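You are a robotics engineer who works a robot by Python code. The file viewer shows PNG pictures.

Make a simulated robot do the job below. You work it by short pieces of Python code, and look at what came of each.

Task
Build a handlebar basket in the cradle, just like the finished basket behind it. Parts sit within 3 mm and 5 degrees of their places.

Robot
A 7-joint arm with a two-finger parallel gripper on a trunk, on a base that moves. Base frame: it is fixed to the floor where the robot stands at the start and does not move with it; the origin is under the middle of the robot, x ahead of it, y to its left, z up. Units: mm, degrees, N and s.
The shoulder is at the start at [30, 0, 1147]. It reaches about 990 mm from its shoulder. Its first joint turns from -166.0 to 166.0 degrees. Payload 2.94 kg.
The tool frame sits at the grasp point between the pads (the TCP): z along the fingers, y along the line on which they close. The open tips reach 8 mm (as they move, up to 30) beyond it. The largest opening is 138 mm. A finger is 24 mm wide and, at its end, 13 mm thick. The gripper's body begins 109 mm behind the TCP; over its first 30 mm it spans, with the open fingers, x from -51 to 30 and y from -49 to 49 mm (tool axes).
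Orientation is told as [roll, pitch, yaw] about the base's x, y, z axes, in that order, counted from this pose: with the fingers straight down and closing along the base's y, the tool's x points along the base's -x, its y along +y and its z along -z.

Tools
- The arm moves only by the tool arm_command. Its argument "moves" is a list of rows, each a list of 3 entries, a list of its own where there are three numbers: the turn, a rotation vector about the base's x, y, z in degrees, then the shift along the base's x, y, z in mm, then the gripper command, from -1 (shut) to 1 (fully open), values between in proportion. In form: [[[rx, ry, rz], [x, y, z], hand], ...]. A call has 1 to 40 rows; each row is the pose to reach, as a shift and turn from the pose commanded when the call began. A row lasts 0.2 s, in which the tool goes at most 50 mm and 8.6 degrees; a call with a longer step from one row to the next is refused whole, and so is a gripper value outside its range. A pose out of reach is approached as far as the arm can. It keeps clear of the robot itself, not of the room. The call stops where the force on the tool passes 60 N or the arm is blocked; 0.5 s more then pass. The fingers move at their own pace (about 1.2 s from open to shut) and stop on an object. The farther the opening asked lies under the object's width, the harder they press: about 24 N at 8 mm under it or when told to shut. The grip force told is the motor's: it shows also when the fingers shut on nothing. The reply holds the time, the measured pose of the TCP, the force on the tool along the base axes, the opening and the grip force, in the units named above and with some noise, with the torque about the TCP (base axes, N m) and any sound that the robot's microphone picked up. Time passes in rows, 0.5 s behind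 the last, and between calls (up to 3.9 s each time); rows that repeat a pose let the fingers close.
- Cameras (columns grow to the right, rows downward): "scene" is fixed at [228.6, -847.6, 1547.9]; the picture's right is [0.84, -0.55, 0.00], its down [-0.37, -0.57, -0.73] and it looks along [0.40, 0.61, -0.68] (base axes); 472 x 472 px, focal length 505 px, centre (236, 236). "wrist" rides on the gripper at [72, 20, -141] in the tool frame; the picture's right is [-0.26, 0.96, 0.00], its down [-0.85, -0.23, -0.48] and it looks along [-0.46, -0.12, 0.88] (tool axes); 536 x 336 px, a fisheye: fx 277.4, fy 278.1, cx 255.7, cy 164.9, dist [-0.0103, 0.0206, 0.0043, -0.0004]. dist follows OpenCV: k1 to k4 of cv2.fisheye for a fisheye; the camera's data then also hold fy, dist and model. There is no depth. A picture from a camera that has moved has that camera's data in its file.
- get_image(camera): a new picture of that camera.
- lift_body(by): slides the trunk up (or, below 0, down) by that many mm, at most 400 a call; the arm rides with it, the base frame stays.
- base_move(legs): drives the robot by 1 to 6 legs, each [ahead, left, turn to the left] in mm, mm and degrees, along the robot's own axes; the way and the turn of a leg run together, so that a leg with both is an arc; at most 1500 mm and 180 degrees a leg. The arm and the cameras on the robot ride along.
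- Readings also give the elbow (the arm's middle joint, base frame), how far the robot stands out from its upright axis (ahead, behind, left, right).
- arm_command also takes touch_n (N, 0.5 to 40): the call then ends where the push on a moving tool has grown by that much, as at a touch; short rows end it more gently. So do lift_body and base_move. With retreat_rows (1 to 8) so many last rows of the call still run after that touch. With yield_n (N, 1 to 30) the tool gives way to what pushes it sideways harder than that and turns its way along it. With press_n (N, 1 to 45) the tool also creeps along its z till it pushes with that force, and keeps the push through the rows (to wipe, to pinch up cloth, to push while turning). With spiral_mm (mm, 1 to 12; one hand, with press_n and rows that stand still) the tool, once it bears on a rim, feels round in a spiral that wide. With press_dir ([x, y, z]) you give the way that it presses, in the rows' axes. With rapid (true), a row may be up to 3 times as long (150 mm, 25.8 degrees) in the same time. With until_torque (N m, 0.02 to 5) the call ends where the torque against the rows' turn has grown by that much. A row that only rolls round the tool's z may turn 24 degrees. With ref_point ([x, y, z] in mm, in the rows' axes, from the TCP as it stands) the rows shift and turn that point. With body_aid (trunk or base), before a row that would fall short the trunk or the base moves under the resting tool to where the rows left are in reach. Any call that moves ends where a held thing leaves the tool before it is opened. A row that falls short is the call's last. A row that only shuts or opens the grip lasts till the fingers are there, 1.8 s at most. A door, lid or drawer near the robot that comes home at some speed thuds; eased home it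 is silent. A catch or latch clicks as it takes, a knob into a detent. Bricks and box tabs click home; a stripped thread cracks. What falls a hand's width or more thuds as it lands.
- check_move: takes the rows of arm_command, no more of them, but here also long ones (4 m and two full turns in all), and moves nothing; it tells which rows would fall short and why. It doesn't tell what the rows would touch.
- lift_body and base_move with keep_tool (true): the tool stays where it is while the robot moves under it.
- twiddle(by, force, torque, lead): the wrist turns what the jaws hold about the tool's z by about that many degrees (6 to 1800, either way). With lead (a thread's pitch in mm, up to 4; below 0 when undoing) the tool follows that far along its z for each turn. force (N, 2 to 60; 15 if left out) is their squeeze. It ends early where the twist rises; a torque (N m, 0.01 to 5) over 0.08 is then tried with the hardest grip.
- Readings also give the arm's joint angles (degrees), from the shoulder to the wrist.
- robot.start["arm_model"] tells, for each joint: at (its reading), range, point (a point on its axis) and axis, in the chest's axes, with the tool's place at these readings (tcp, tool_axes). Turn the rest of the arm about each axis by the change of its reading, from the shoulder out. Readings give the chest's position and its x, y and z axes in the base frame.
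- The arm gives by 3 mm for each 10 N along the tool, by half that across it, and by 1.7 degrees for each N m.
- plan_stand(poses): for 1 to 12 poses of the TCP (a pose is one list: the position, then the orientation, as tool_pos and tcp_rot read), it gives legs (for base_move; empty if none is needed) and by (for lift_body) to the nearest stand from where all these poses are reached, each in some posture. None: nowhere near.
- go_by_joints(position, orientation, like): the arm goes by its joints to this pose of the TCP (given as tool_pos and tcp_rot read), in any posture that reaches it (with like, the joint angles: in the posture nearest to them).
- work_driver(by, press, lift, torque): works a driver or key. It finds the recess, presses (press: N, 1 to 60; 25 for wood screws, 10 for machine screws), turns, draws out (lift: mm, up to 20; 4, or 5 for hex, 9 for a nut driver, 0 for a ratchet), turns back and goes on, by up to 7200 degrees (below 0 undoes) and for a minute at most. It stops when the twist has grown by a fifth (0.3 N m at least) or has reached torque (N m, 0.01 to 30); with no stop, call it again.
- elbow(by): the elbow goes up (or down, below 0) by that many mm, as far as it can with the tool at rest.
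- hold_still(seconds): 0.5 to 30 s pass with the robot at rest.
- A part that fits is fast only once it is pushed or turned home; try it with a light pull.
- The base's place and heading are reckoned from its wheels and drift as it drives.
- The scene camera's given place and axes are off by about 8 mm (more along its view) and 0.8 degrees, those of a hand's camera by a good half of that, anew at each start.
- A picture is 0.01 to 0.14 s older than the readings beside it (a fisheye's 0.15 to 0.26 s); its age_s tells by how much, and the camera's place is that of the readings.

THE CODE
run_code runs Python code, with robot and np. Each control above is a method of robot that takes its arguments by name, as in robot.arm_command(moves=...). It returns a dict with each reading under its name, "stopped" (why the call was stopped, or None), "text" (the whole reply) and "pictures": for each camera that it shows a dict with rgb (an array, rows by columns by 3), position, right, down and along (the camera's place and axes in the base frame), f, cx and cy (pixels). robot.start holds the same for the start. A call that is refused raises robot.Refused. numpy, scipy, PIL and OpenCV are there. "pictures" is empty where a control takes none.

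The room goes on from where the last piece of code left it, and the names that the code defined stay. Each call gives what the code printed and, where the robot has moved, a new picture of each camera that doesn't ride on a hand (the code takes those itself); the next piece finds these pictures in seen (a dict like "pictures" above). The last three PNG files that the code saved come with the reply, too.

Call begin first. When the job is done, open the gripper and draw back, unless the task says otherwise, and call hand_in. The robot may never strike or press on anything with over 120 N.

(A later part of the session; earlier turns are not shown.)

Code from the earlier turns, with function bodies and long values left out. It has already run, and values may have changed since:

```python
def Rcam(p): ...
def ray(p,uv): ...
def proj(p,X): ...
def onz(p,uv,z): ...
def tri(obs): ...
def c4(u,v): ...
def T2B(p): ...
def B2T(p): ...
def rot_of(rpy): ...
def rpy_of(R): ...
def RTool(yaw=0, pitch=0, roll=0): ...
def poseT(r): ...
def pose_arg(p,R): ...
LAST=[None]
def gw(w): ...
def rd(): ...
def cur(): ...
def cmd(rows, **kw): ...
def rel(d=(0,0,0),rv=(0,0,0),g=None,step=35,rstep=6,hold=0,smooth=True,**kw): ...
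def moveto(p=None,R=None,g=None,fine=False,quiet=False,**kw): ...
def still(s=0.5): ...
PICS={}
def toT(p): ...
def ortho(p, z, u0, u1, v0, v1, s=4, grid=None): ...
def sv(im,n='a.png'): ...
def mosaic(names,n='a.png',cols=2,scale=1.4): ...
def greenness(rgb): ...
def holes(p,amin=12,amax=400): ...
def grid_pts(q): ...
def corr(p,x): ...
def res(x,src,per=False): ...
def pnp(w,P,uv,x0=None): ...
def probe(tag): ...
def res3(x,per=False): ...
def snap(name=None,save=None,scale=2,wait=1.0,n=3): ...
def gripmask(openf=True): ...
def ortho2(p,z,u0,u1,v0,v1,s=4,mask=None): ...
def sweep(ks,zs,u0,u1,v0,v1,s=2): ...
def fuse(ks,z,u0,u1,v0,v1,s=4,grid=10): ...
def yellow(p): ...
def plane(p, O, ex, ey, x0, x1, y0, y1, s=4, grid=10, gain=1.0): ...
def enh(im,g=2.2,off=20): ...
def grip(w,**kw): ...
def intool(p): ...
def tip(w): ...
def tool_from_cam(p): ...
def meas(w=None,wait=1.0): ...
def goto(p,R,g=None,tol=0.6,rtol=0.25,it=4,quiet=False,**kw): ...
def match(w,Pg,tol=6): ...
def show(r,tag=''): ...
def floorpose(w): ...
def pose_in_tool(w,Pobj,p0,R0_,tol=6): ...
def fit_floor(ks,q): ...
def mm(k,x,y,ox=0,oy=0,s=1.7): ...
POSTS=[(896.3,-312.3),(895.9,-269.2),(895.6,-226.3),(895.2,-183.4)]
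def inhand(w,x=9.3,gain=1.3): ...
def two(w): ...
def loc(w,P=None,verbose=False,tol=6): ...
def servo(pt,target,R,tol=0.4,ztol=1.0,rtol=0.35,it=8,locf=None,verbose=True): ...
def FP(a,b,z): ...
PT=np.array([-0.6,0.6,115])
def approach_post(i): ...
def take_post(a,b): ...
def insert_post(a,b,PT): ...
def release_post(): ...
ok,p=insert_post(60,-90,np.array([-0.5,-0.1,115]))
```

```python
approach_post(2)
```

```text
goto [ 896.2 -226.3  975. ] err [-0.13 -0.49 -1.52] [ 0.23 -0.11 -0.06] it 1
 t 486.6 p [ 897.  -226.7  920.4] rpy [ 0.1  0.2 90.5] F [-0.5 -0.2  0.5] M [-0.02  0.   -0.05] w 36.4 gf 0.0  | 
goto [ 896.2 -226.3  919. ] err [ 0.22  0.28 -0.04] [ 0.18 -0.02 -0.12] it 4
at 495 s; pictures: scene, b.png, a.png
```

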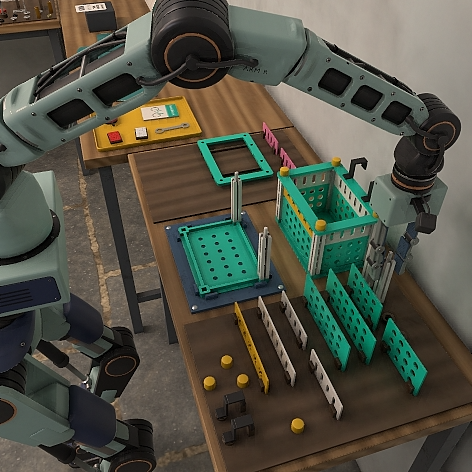

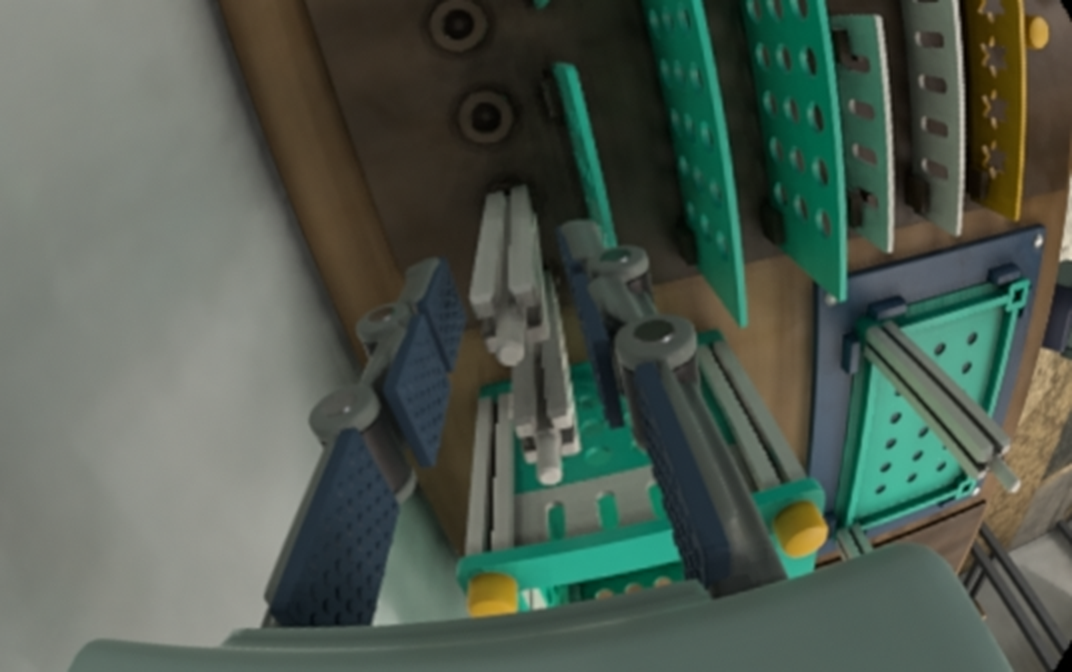

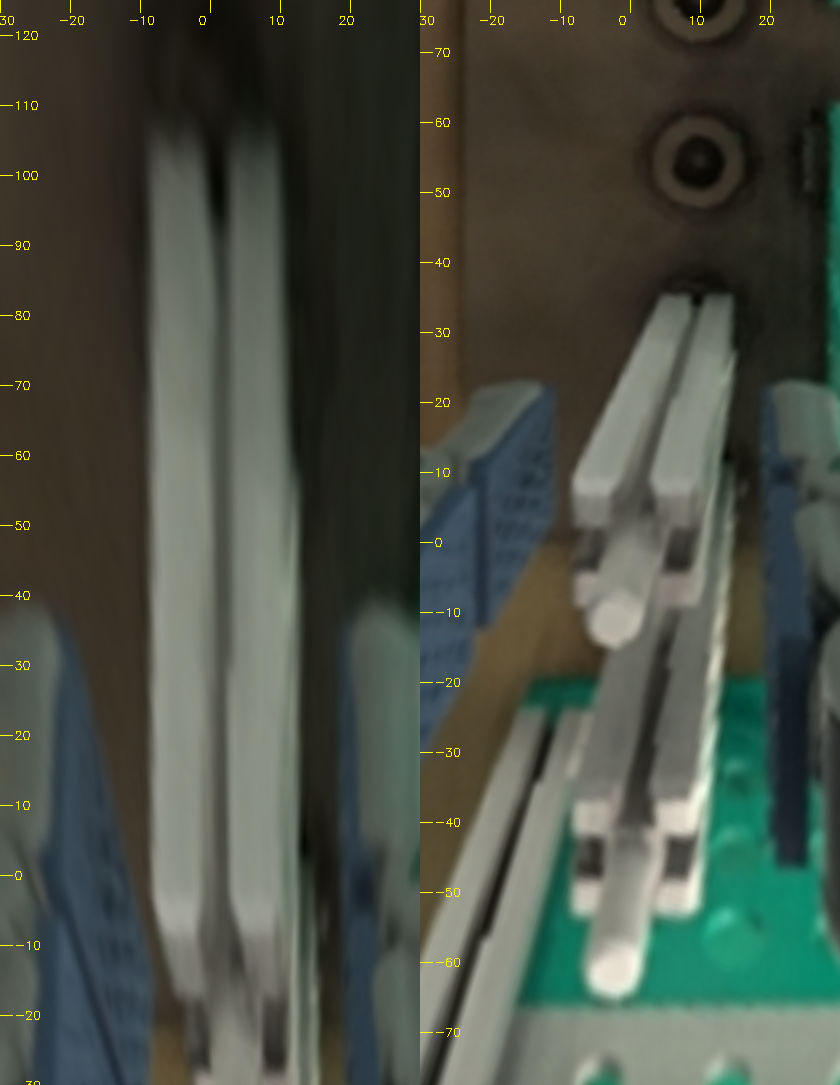

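```python
r=rel((-0.7,0,0)); take_post(-60,90)
```

```text
t 497.4 p [ 895.9 -227.   918.3] rpy [-0.   0.1 90.5] F [-0.7  0.7  0. ] M [-0.05  0.02  0.02] w 18.0 gf 20.2  | meanF [ 0.1 -0.1  0.1]
grasp [ 894.94 -227.04  918.5 ] [ 0.01  0.14 90.5 ]
 t 500.8 p [ 896.  -225.6  937.6] rpy [-0.1  0.1 90.5] F [ 1.   0.2 -0.9] M [ 0.02  0.02 -0.01] w 18.0 gf 20.2  | 
 t 511.6 p [585.4  70.7 949.6] rpy [-0.1  0.  90. ] F [-0.3  0.3 -0.2] M [-0.01 -0.   -0.02] w 18.0 gf 20.6  | 
 servo 0 e [ 1.2   0.69 -0.34] er [0.04 0.12 0.01]
 servo 3 e [ 0.45 -0.07 -0.56] er [0.04 0.11 0.02]
loc n 13 dx [-1.1   0.5   0.6  -0.06 -0.01  0.03] rms 0.05249961273141837
[585.53  70.62 950.56]
at 518 s; pictures: scene, b.png, a.png
```

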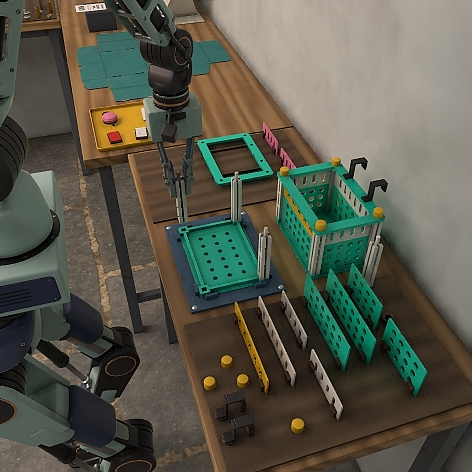

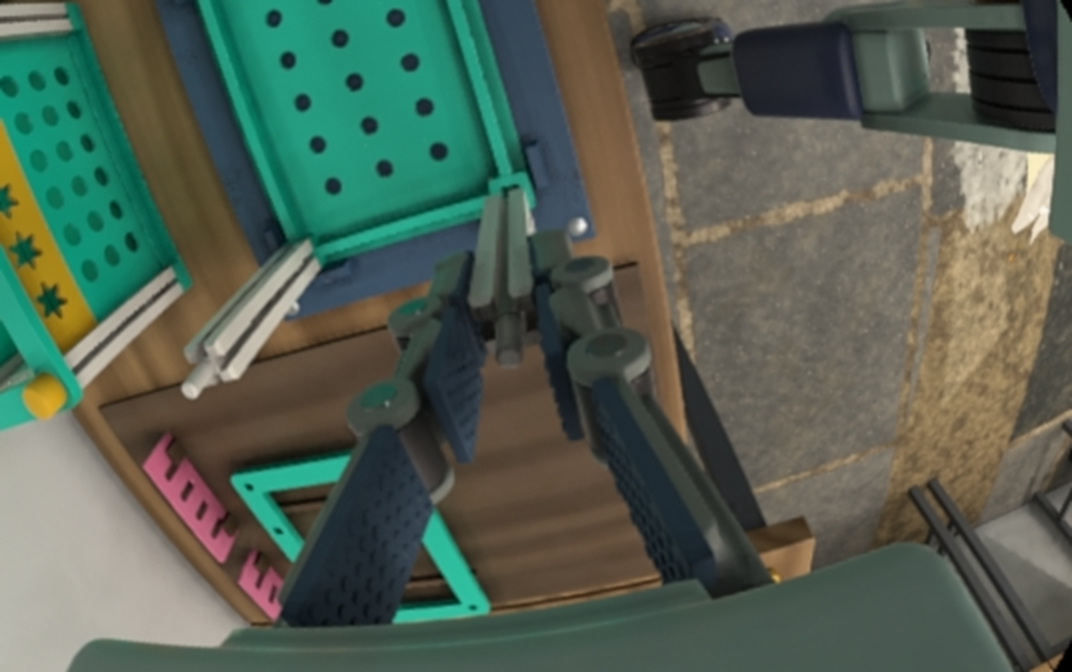

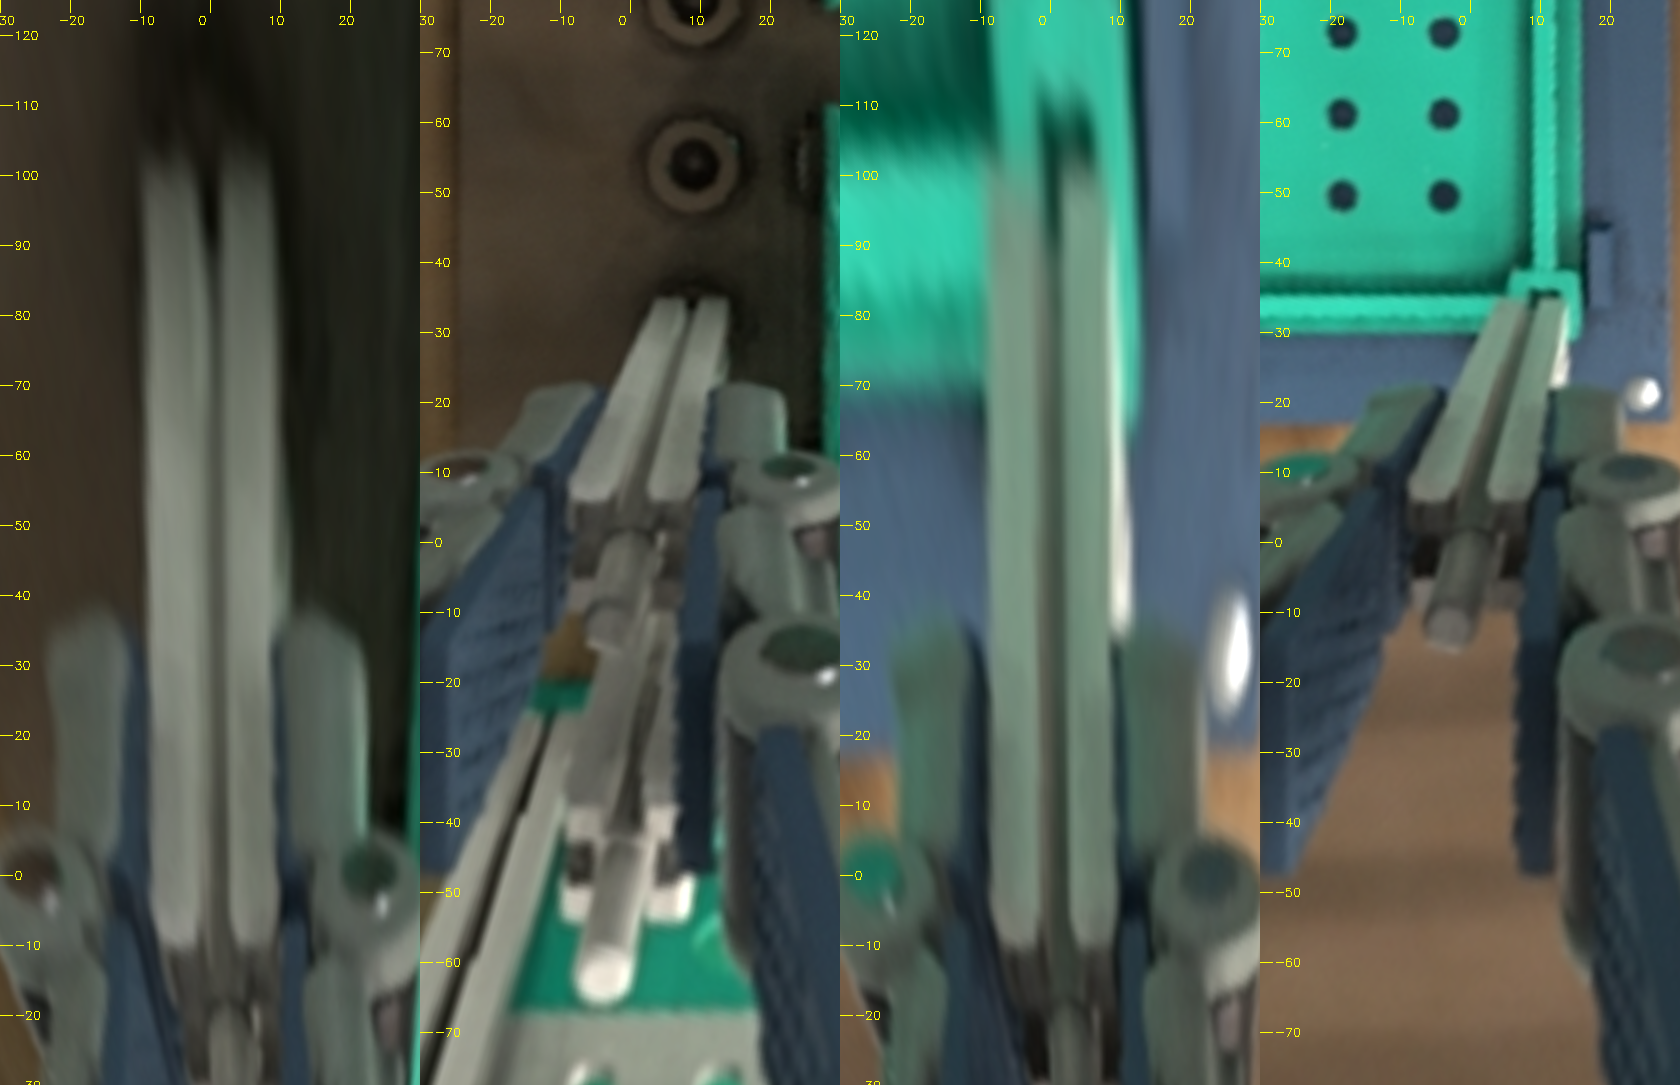

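```python
ok,p=insert_post(-60,90,np.array([-0.7,-0.3,115]))
if ok:
    release_post(); 
    moveto((590,-150,1010),RTool(90.2),quiet=True)
    POSTS[3]=(894.8,-183.6)
    approach_post(3)
```

```text
servo 0 e [ -0.46  -0.19 -13.53] er [0.05 0.11 0.02]
 servo 6 e [-0.14  0.03  0.23] er [0.09 0.14 0.01]
 t 531.9 p [585.   70.  923.5] rpy [-0.1  0.  90.1] F [-0.1 -0.2  1.1] M [-0.02  0.06  0.02] w 18.0 gf 20.3 | STOP: stopped in row 14: the force on the tool changed by as much as was asked; the commanded pose now lies on the r | heard: snap
loc n 13 dx [ 0.71  0.89  0.73 -0.06 -0.07 -0.16] rms 0.05703996505068592
[585.39  70.51 923.93] [  0.4    0.06 808.93]
 t 534.8 p [585.2  70.1 923.4] rpy [-0.2  0.  90. ] F [ 0.2  0.3 -0.2] M [-0.01 -0.04 -0.01] w 18.0 gf 20.3 | STOP: stopped in row 6: the force on the tool changed by as much as was asked; the commanded pose now lies on the ro | 
[585.39  70.44 923.9 ]
 t 538.7 p [586.6  70.4 998.2] rpy [-0.3  0.1 90.1] F [0.6 0.1 0.3] M [-0.02 -0.02 -0.02] w 36.4 gf 0.0  | 
goto [ 895.4 -183.6  975. ] err [ 0.81  0.7  -0.06] [ 0.27 -0.06 -0.17] it 1
 t 553.3 p [ 896.2 -183.9  917.7] rpy [ 0.1  0.3 90.5] F [ 0.1 -1.2  0. ] M [0.   0.   0.01] w 36.4 gf 0.1  | 
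goto [ 895.4 -183.6  919. ] err [0.7  0.42 1.14] [-0.04 -0.18  0.01] it 4
at 562 s; pictures: scene, b.png, a.png
```

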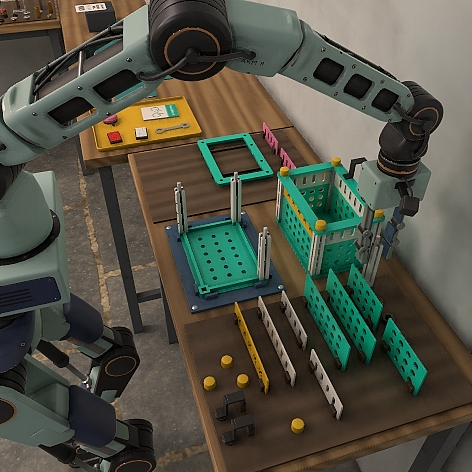

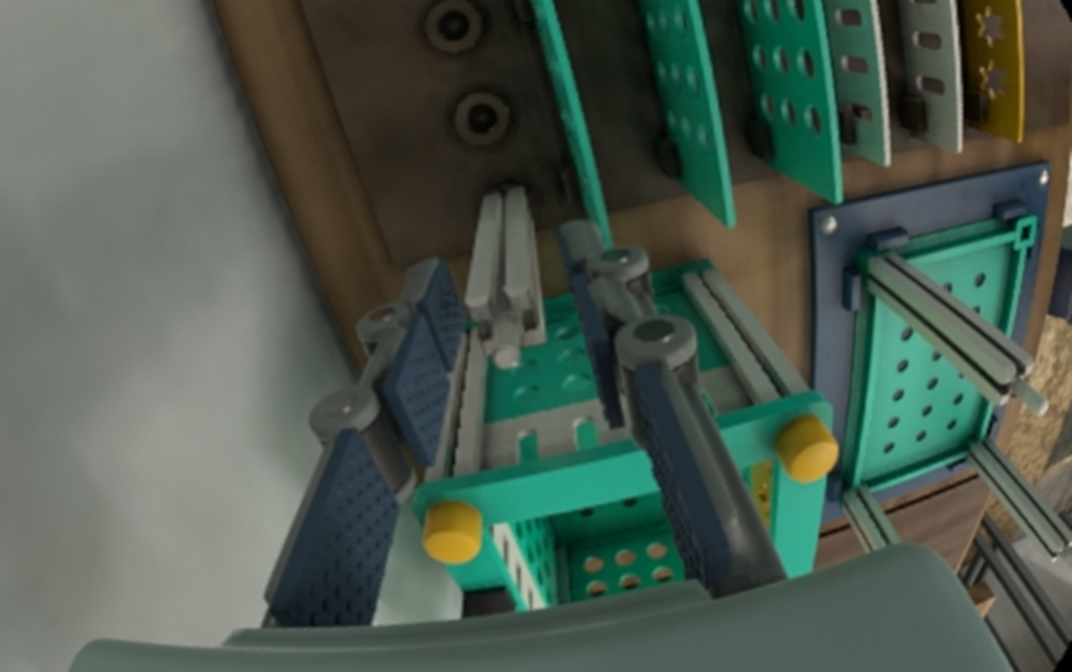

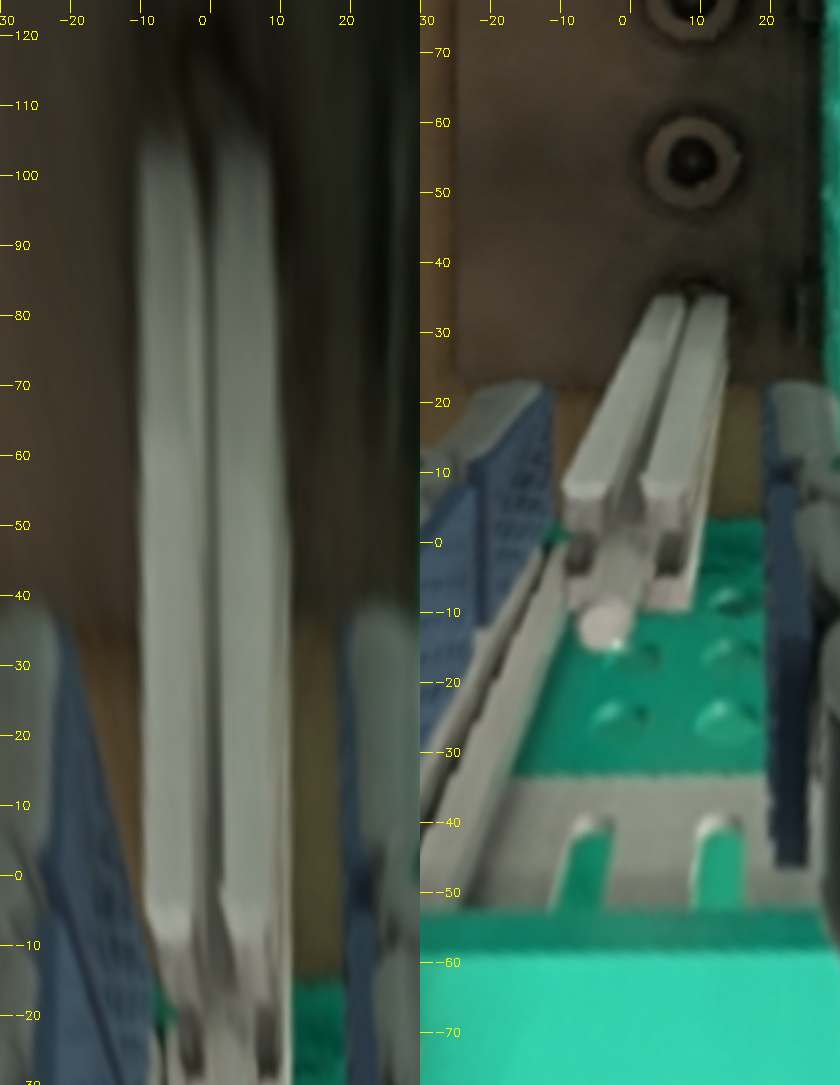

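```python
take_post(-60,-90); print(LAST[0]['joint angles'])
```

```text
t 564.1 p [ 895.5 -183.2  918. ] rpy [ 0.1 -0.1 90.4] F [-0.1  0.8  0.1] M [0.01 0.04 0.  ] w 17.7 gf 20.2  | meanF [-0.1  0.2 -0.1]
grasp [ 894.72 -184.11  917.81] [ 0.19 -0.04 90.39]
 t 567.4 p [ 895.4 -181.8  939.3] rpy [ 0.1 -0.1 90.4] F [ 0.9  0.7 -0.5] M [-0.03  0.03  0.01] w 17.7 gf 20.0  | 
 t 575.0 p [ 586.7 -109.6  951. ] rpy [ 0.1  0.1 90.1] F [ 0.5 -0.3  0.2] M [-0.02  0.04  0.  ] w 17.7 gf 20.3  | 
 servo 0 e [ 1.35 -0.12 -0.46] er [ 0.15 -0.06  0.09]
 servo 3 e [ 0.3   0.37 -0.32] er [ 0.09 -0.07  0.03]
loc n 4 dx [-0.26  0.76 -0.5  -0.05  0.   -0.02] rms 0.05674684939387131
[ 586.45 -109.71  950.32]
[32.6, 9.5, 24.9, 138.9, -7.6, 32.8, -91.8]
at 582 s; pictures: scene, b.png, a.png
```

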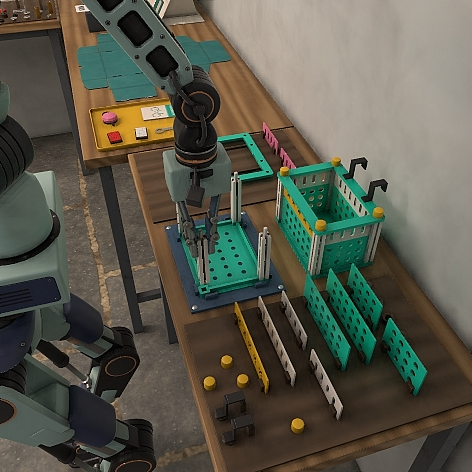

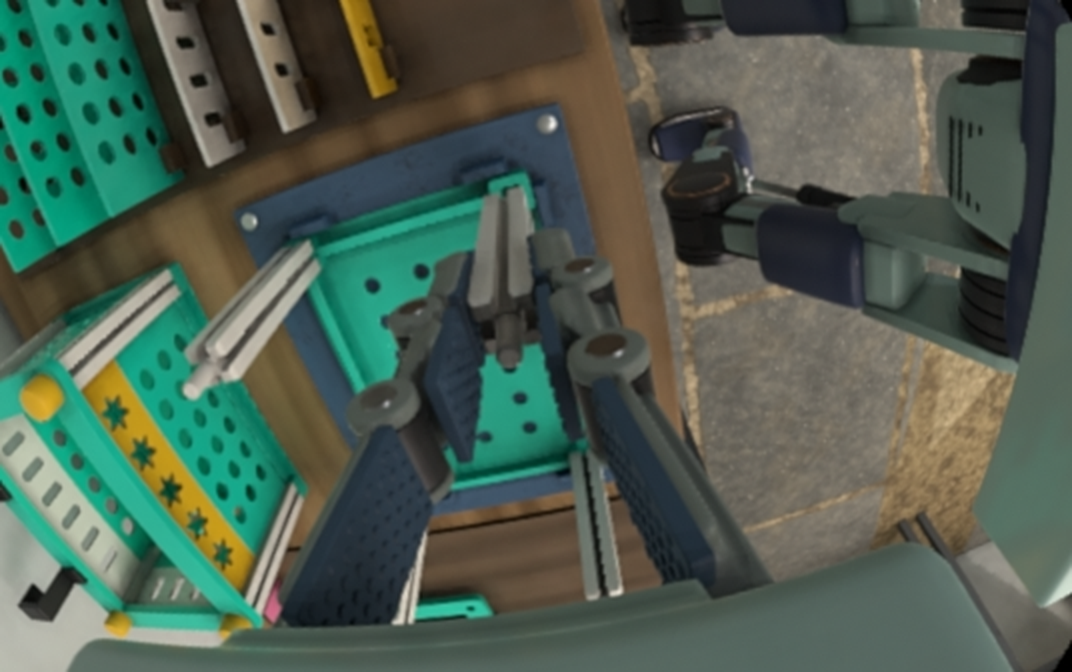

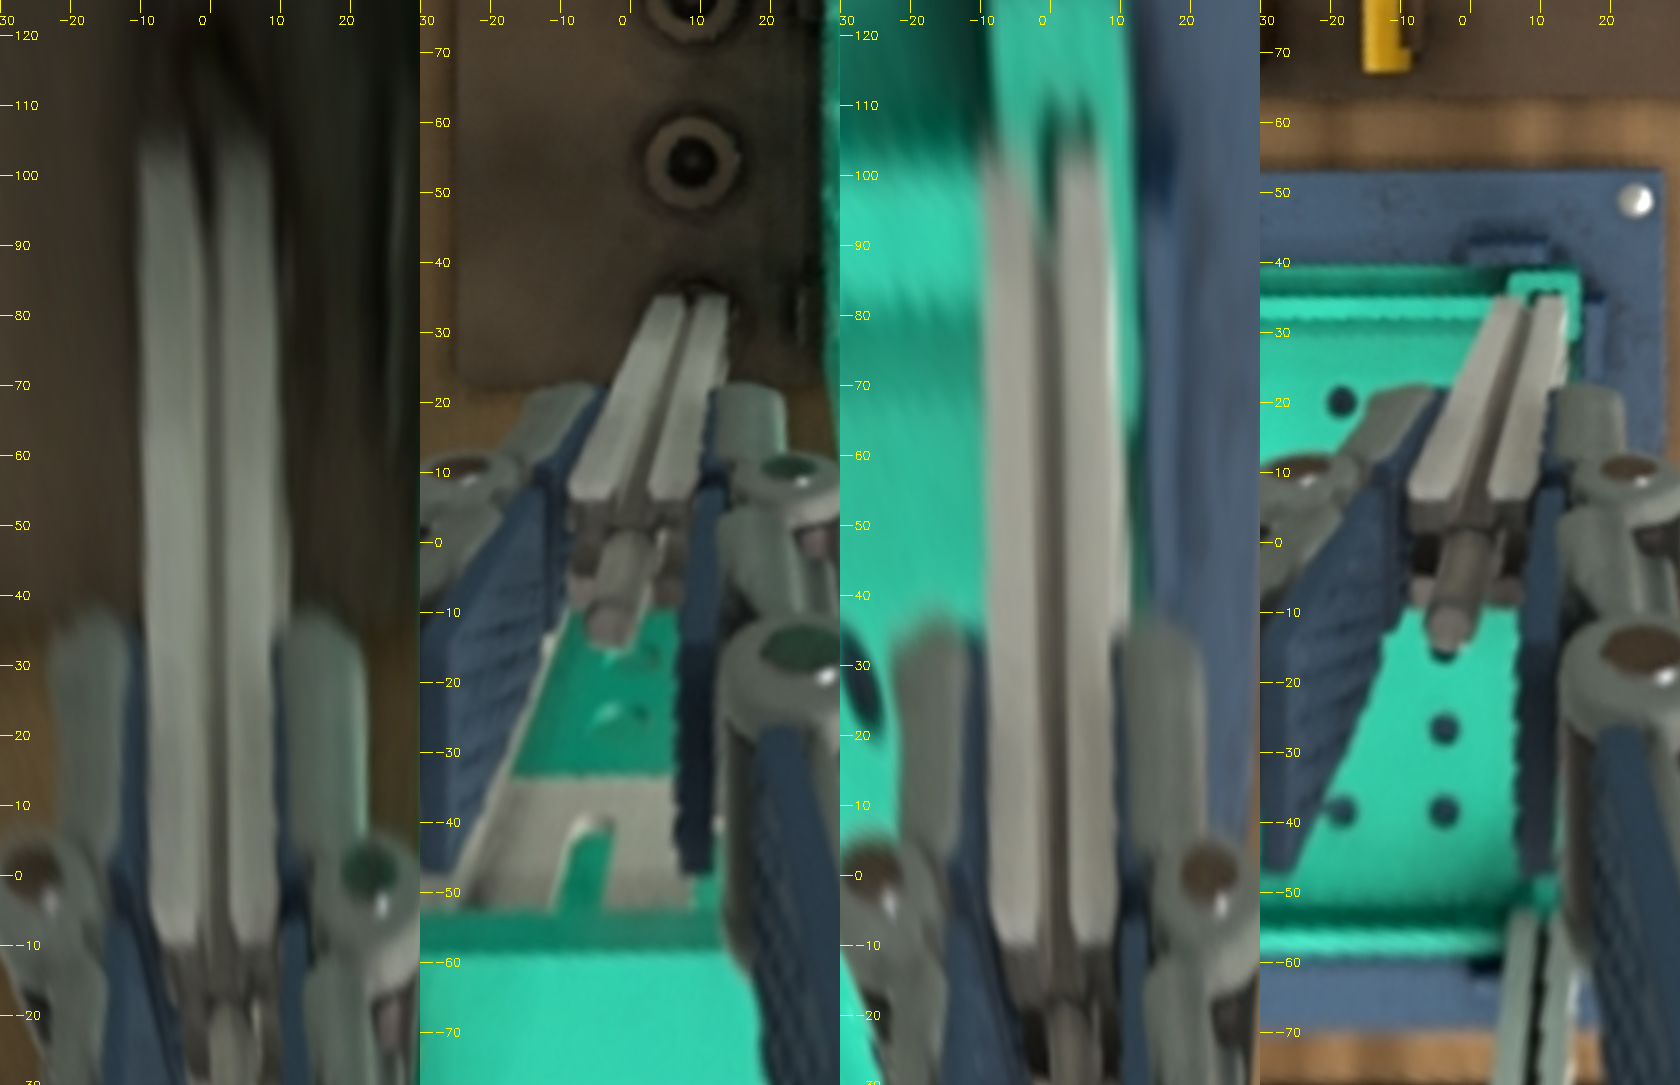

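```python
ok,p=insert_post(-60,-90,np.array([-0.2,-0.6,115]))
if ok:
    release_post()
    moveto((646,-18,1010),RTool(90),g=1,quiet=True); w=snap('top1','b.png'); print(loc(w,verbose=True))
    moveto((646,-18,1010),RTool(0),g=1,quiet=True); w2=snap('top2'); print(loc(w2,verbose=True))
    sv(np.hstack([ortho(x['loc'],926.5,565,730,-130,90,4,20) for x in (w,w2)]),'a.png')
```

```text
servo 0 e [ -0.93   0.7  -13.2 ] er [ 0.09 -0.07  0.04]
 servo 6 e [-0.37  0.55  0.88] er [ 0.16 -0.07 -0.02]
 t 595.5 p [ 587.4 -108.7  923.1] rpy [ 0.   0.2 90.2] F [ 0.6 -0.9  0.3] M [ 0.    0.02 -0.04] w 17.7 gf 20.4 | STOP: stopped in row 16: the force on the tool changed by as much as was asked; the commanded pose now lies on the r | heard: snap
loc n 6 dx [-1.09  1.03 -0.26 -0.05  0.02 -0.1 ] rms 0.04823867658555994
[ 586.1  -108.84  923.33] [  0.54  -0.1  808.33]
 t 598.0 p [ 587.5 -108.8  923.1] rpy [-0.1  0.2 90.2] F [-1.  -0.1  0.6] M [-0.03 -0.01  0.01] w 17.7 gf 20.2 | STOP: stopped in row 5: the force on the tool changed by as much as was asked; the commanded pose now lies on the ro | 
[ 585.93 -108.83  923.4 ]
 t 602.0 p [ 587.1 -110.   998.2] rpy [-0.1 -0.1 90. ] F [ 0.2 -0.4 -0.6] M [-0.01 -0.01  0.03] w 36.5 gf 0.0  | 
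loc n 18 dx [ 0.23  0.72 -0.06 -0.05 -0.01 -0.17] rms 0.06035670410324067
(array([ 644.84,  -17.79, 1010.53]), array([[-0., -1., -0.],
       [-1.,  0., -0.],
       [ 0.,  0., -1.]]))
loc n 18 dx [ 0.57  0.13 -0.06  0.01 -0.02 -0.23] rms 0.05713637782584098
(array([ 645.87,  -17.4 , 1009.34]), array([[-1.,  0.,  0.],
       [ 0.,  1.,  0.],
       [-0.,  0., -1.]]))
at 611 s; pictures: scene, b.png, a.png
```

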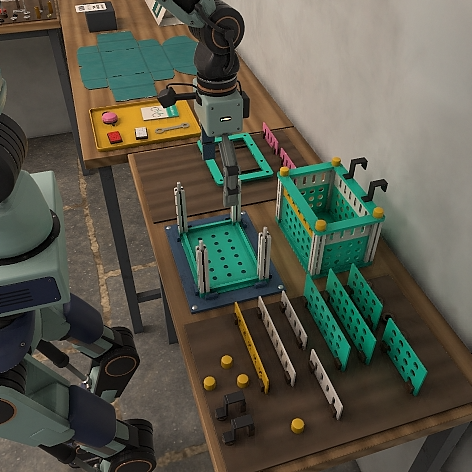

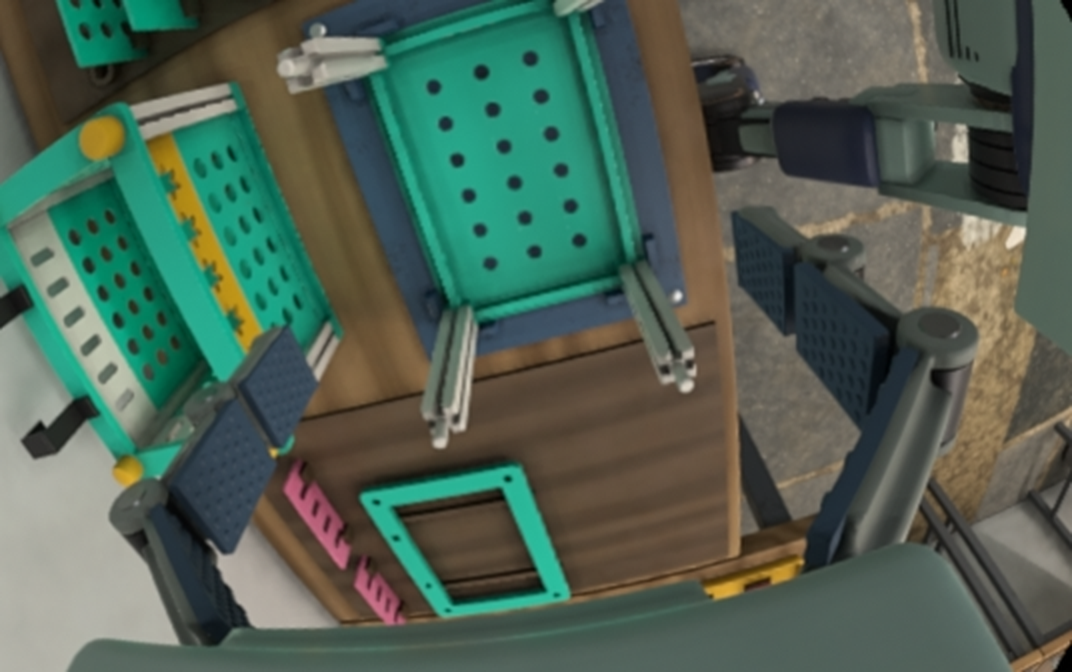

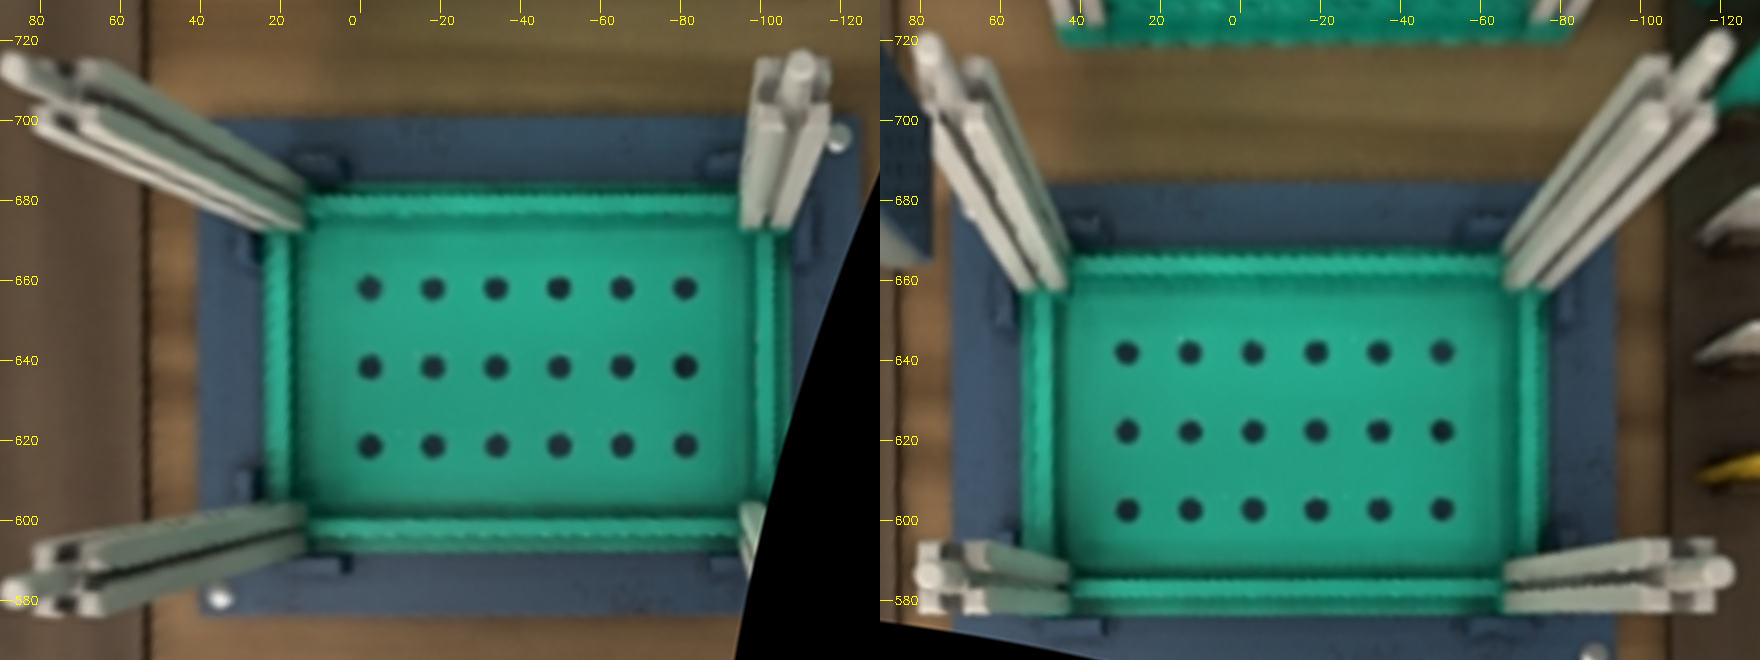

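```python
moveto((700,-230,1010),RTool(45),quiet=True)
vs=[((800,-260,960),90),((800,-260,960),0),((870,-340,960),30),((690,-270,930),90),((730,-330,930),20),((660,-270,930),0)]
for i,(pp,y) in enumerate(vs):
    r=moveto(pp,RTool(y),quiet=True); snap('u%d'%i)
sv(np.hstack([ortho(PICS[k],875,730,870,-440,-150,3,10) for k in ('u0','u1')]),'a.png')
sv(np.vstack([ortho(PICS[k],875,730,870,-440,-150,5,10) for k in ('u2','t8')]),'b.png')
sv(np.vstack([ortho(PICS[k],843,590,730,-440,-150,5,10) for k in ('u3','u4')]),'c.png')
```

```text
at 636 s; pictures: scene, a.png, b.png, c.png
```

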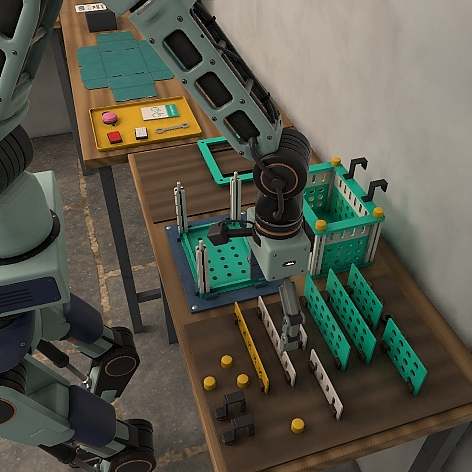

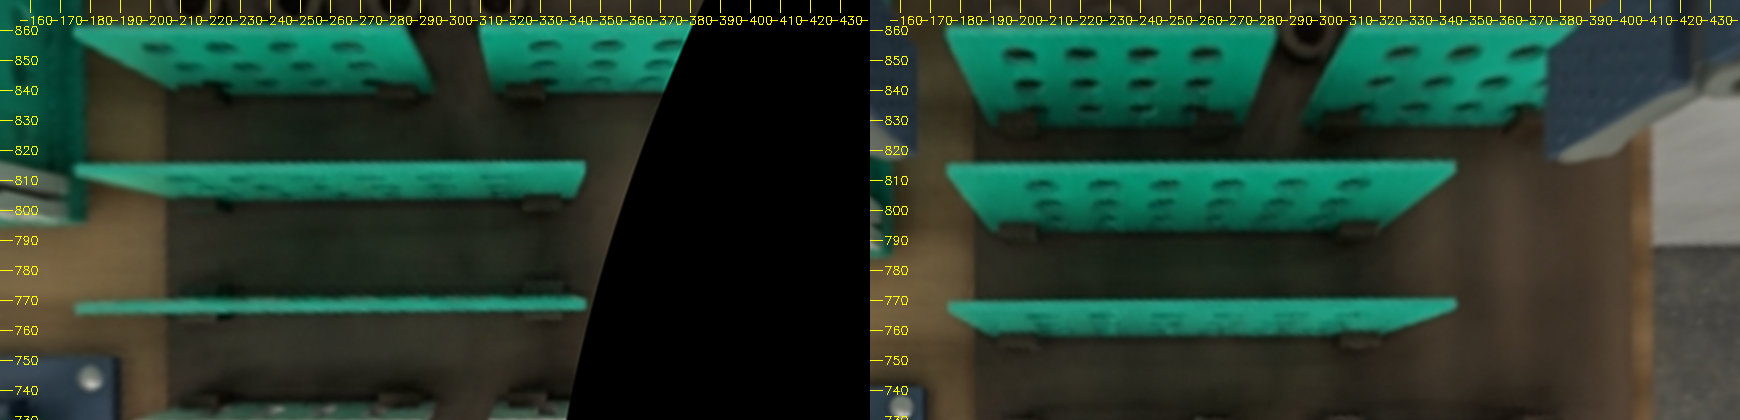

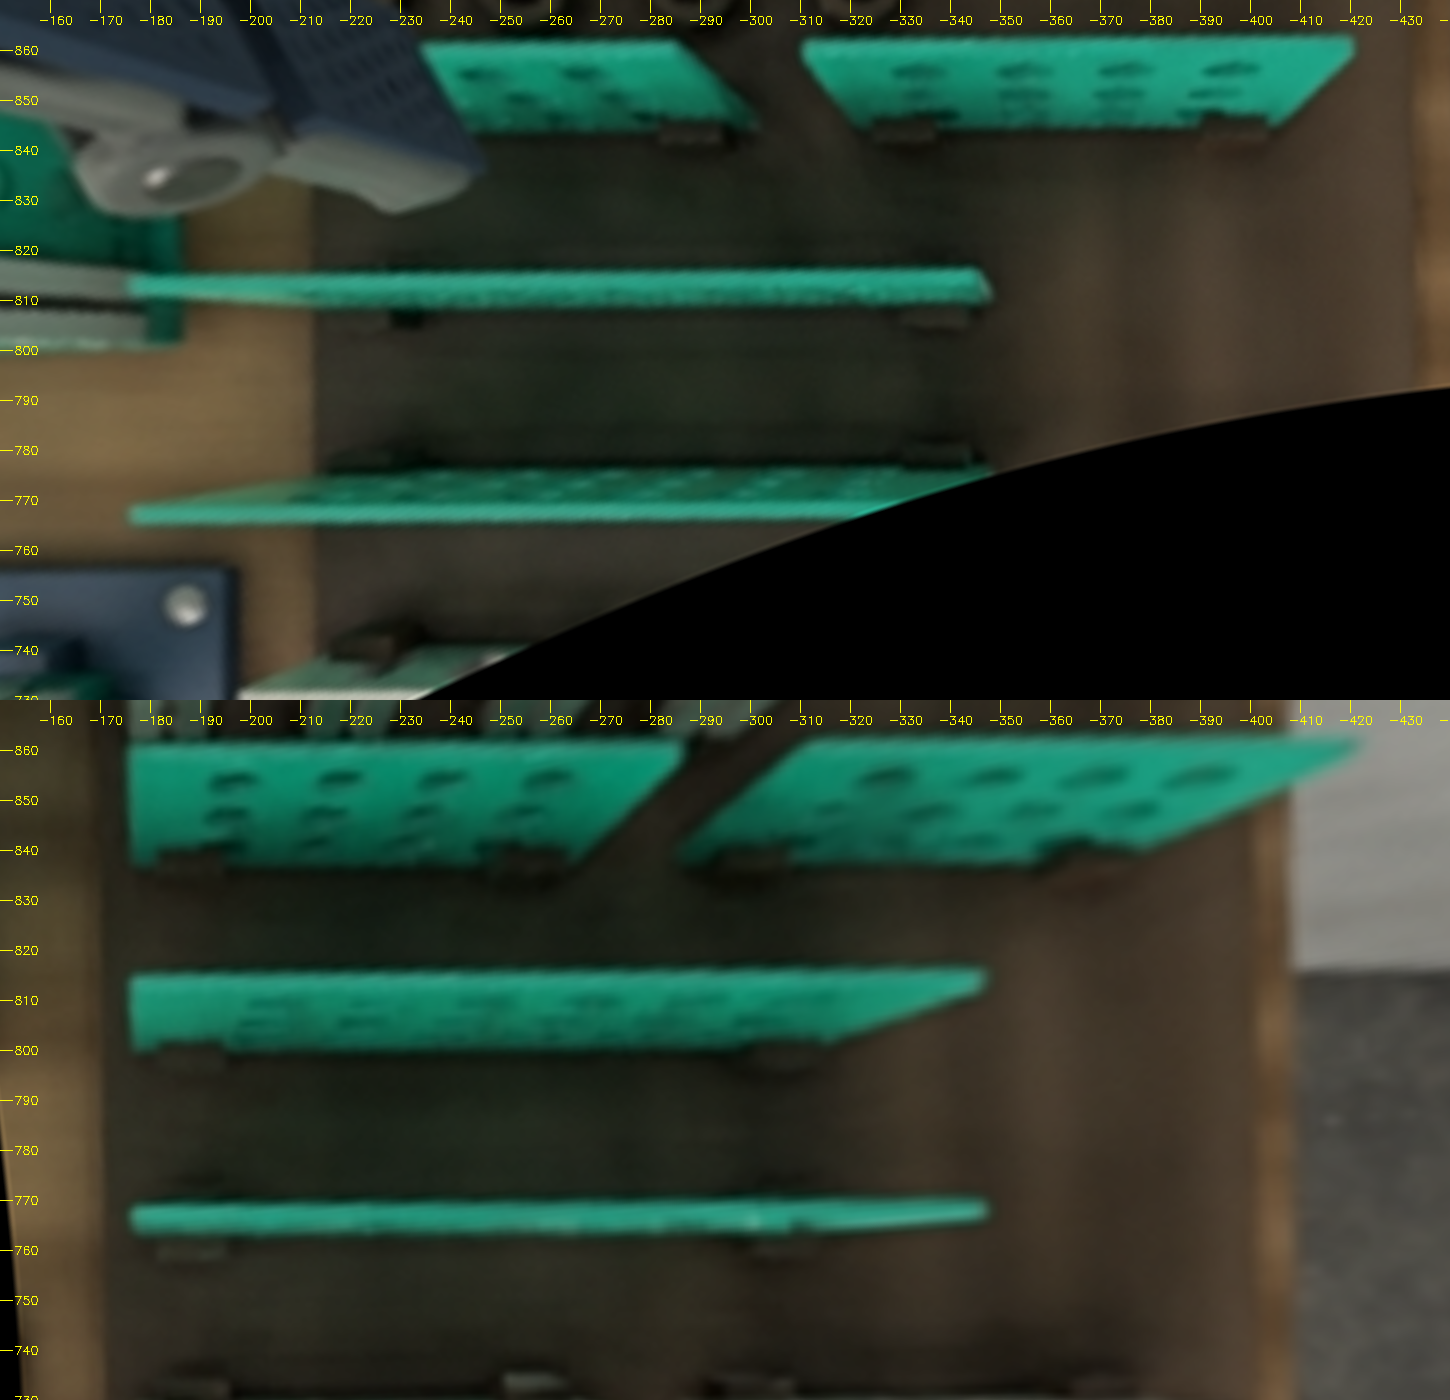

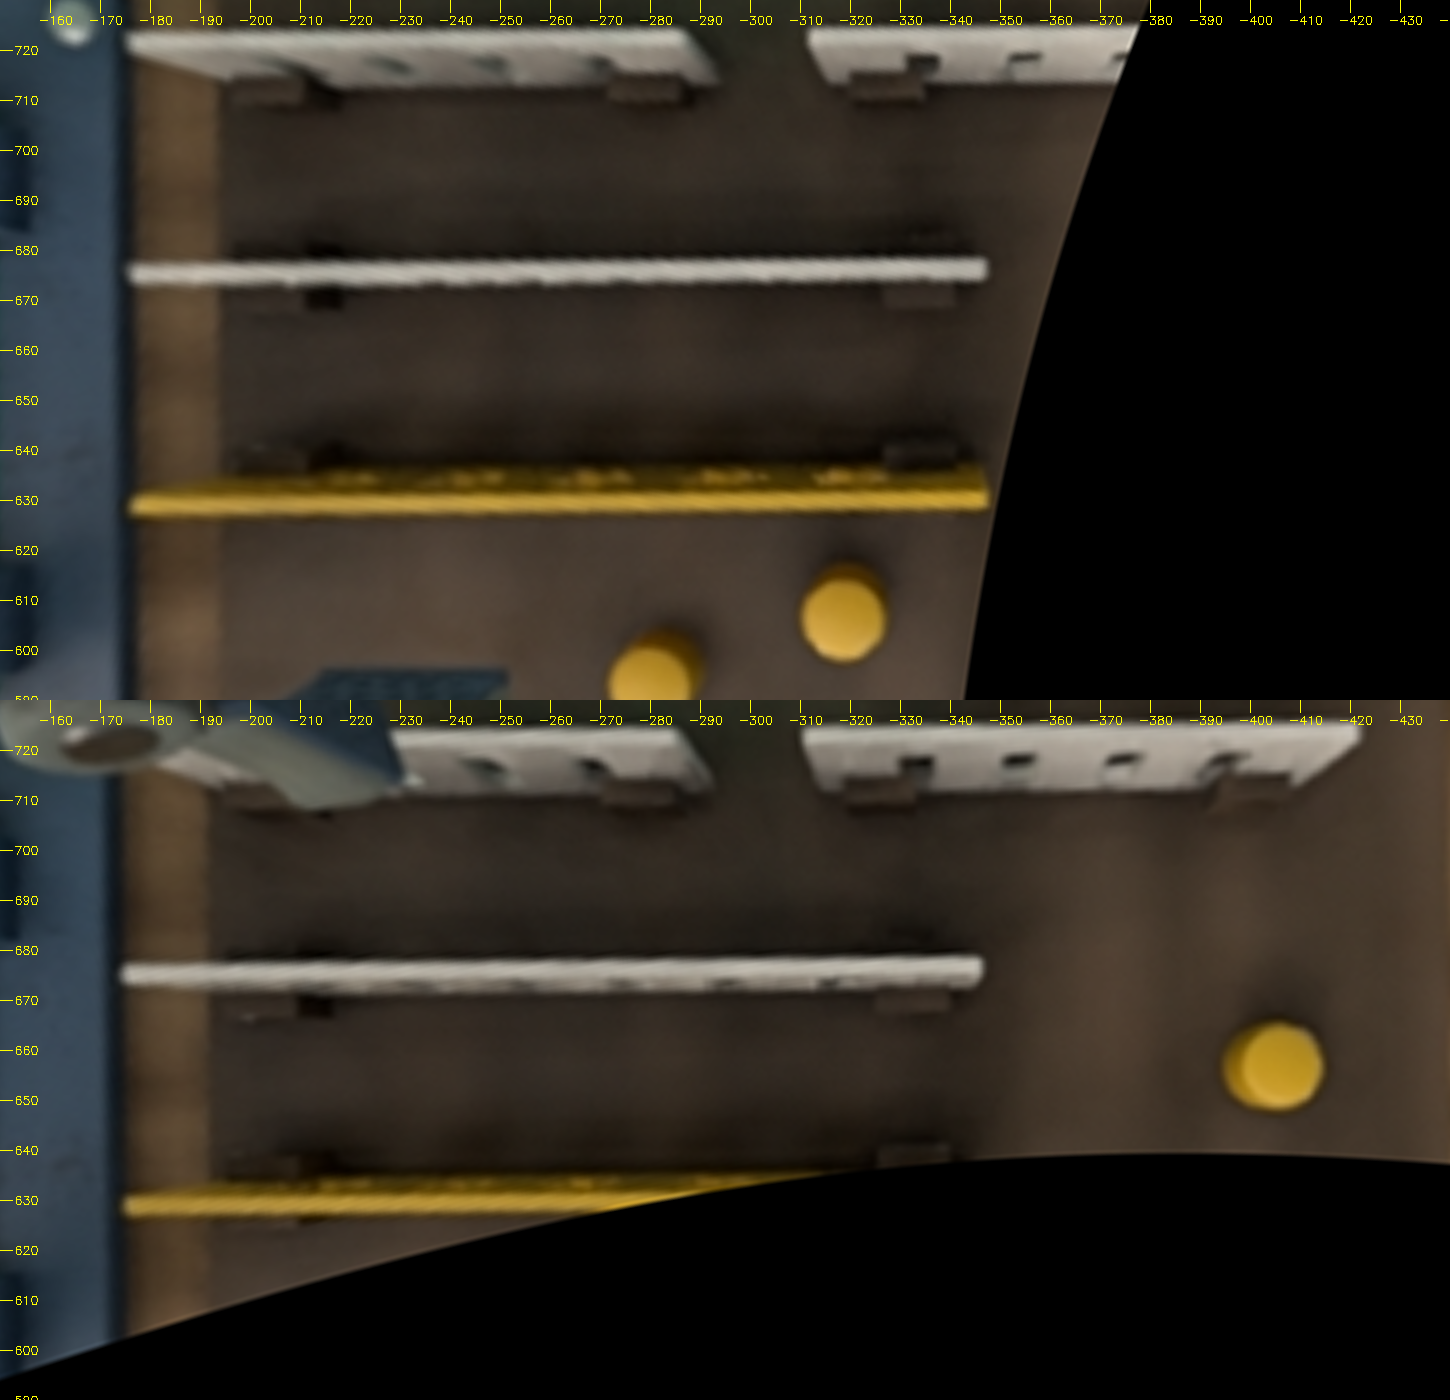

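```python
def toolview(w,z,x0=-100,x1=100,yw=20,s=7,gain=1.3):
    # image right = tool x, up = tool y
    return plane(intool(w),(0,0,z),(1,0,0),(0,1,0),x0,x1,-yw,yw,s,gain=gain)
def sideview(w,y=1.5,x0=-100,x1=100,z0=-10,z1=90,s=7,gain=1.3):
    return plane(intool(w),(0,y,0),(1,0,0),(0,0,-1),x0,x1,-z1,-z0,s,gain=gain)
GA=(767.7,-260.7)
r=moveto((*GA,960),RTool(90.4),g=gw(22),quiet=True)
r=goto((*GA,925),RTool(90.4),step=15,it=3)
w=snap('ga0','b.png'); pm,Rm=meas(w); print(pm,rpy_of(Rm))
v1=toolview(w,pm[2]-875)
r=rel((0,0,-46.4),step=5,touch_n=5); show(r)
r=goto((*GA,878.6),RTool(90.4),step=5,it=4,tol=0.5)
w=snap('ga1','c.png'); pm,Rm=meas(w); print(pm,rpy_of(Rm))
sv(np.vstack([v1,toolview(w,pm[2]-875),toolview(w,pm[2]-805.3),sideview(w)]),'a.png')
```

```text
goto [ 767.7 -260.7  925. ] err [-0.67  0.5  -0.01] [ 0.07  0.15 -0.01] it 3
[ 768.37 -261.2   924.96] [-0.15  0.07 90.41]
 t 651.8 p [ 768.3 -260.5  877.8] rpy [ 0.   0.  90.4] F [-0.1 -0.  -0.3] M [ 0.05  0.02 -0.03] w 22.0 gf 0.0  | 
goto [ 767.7 -260.7  878.6] err [-0.06 -0.2   0.94] [ 0.1  -0.12 -0.26] it 4
[ 767.75 -260.49  877.66] [ 0.13  0.1  90.66]
at 660 s; pictures: scene, b.png, c.png, a.png
```

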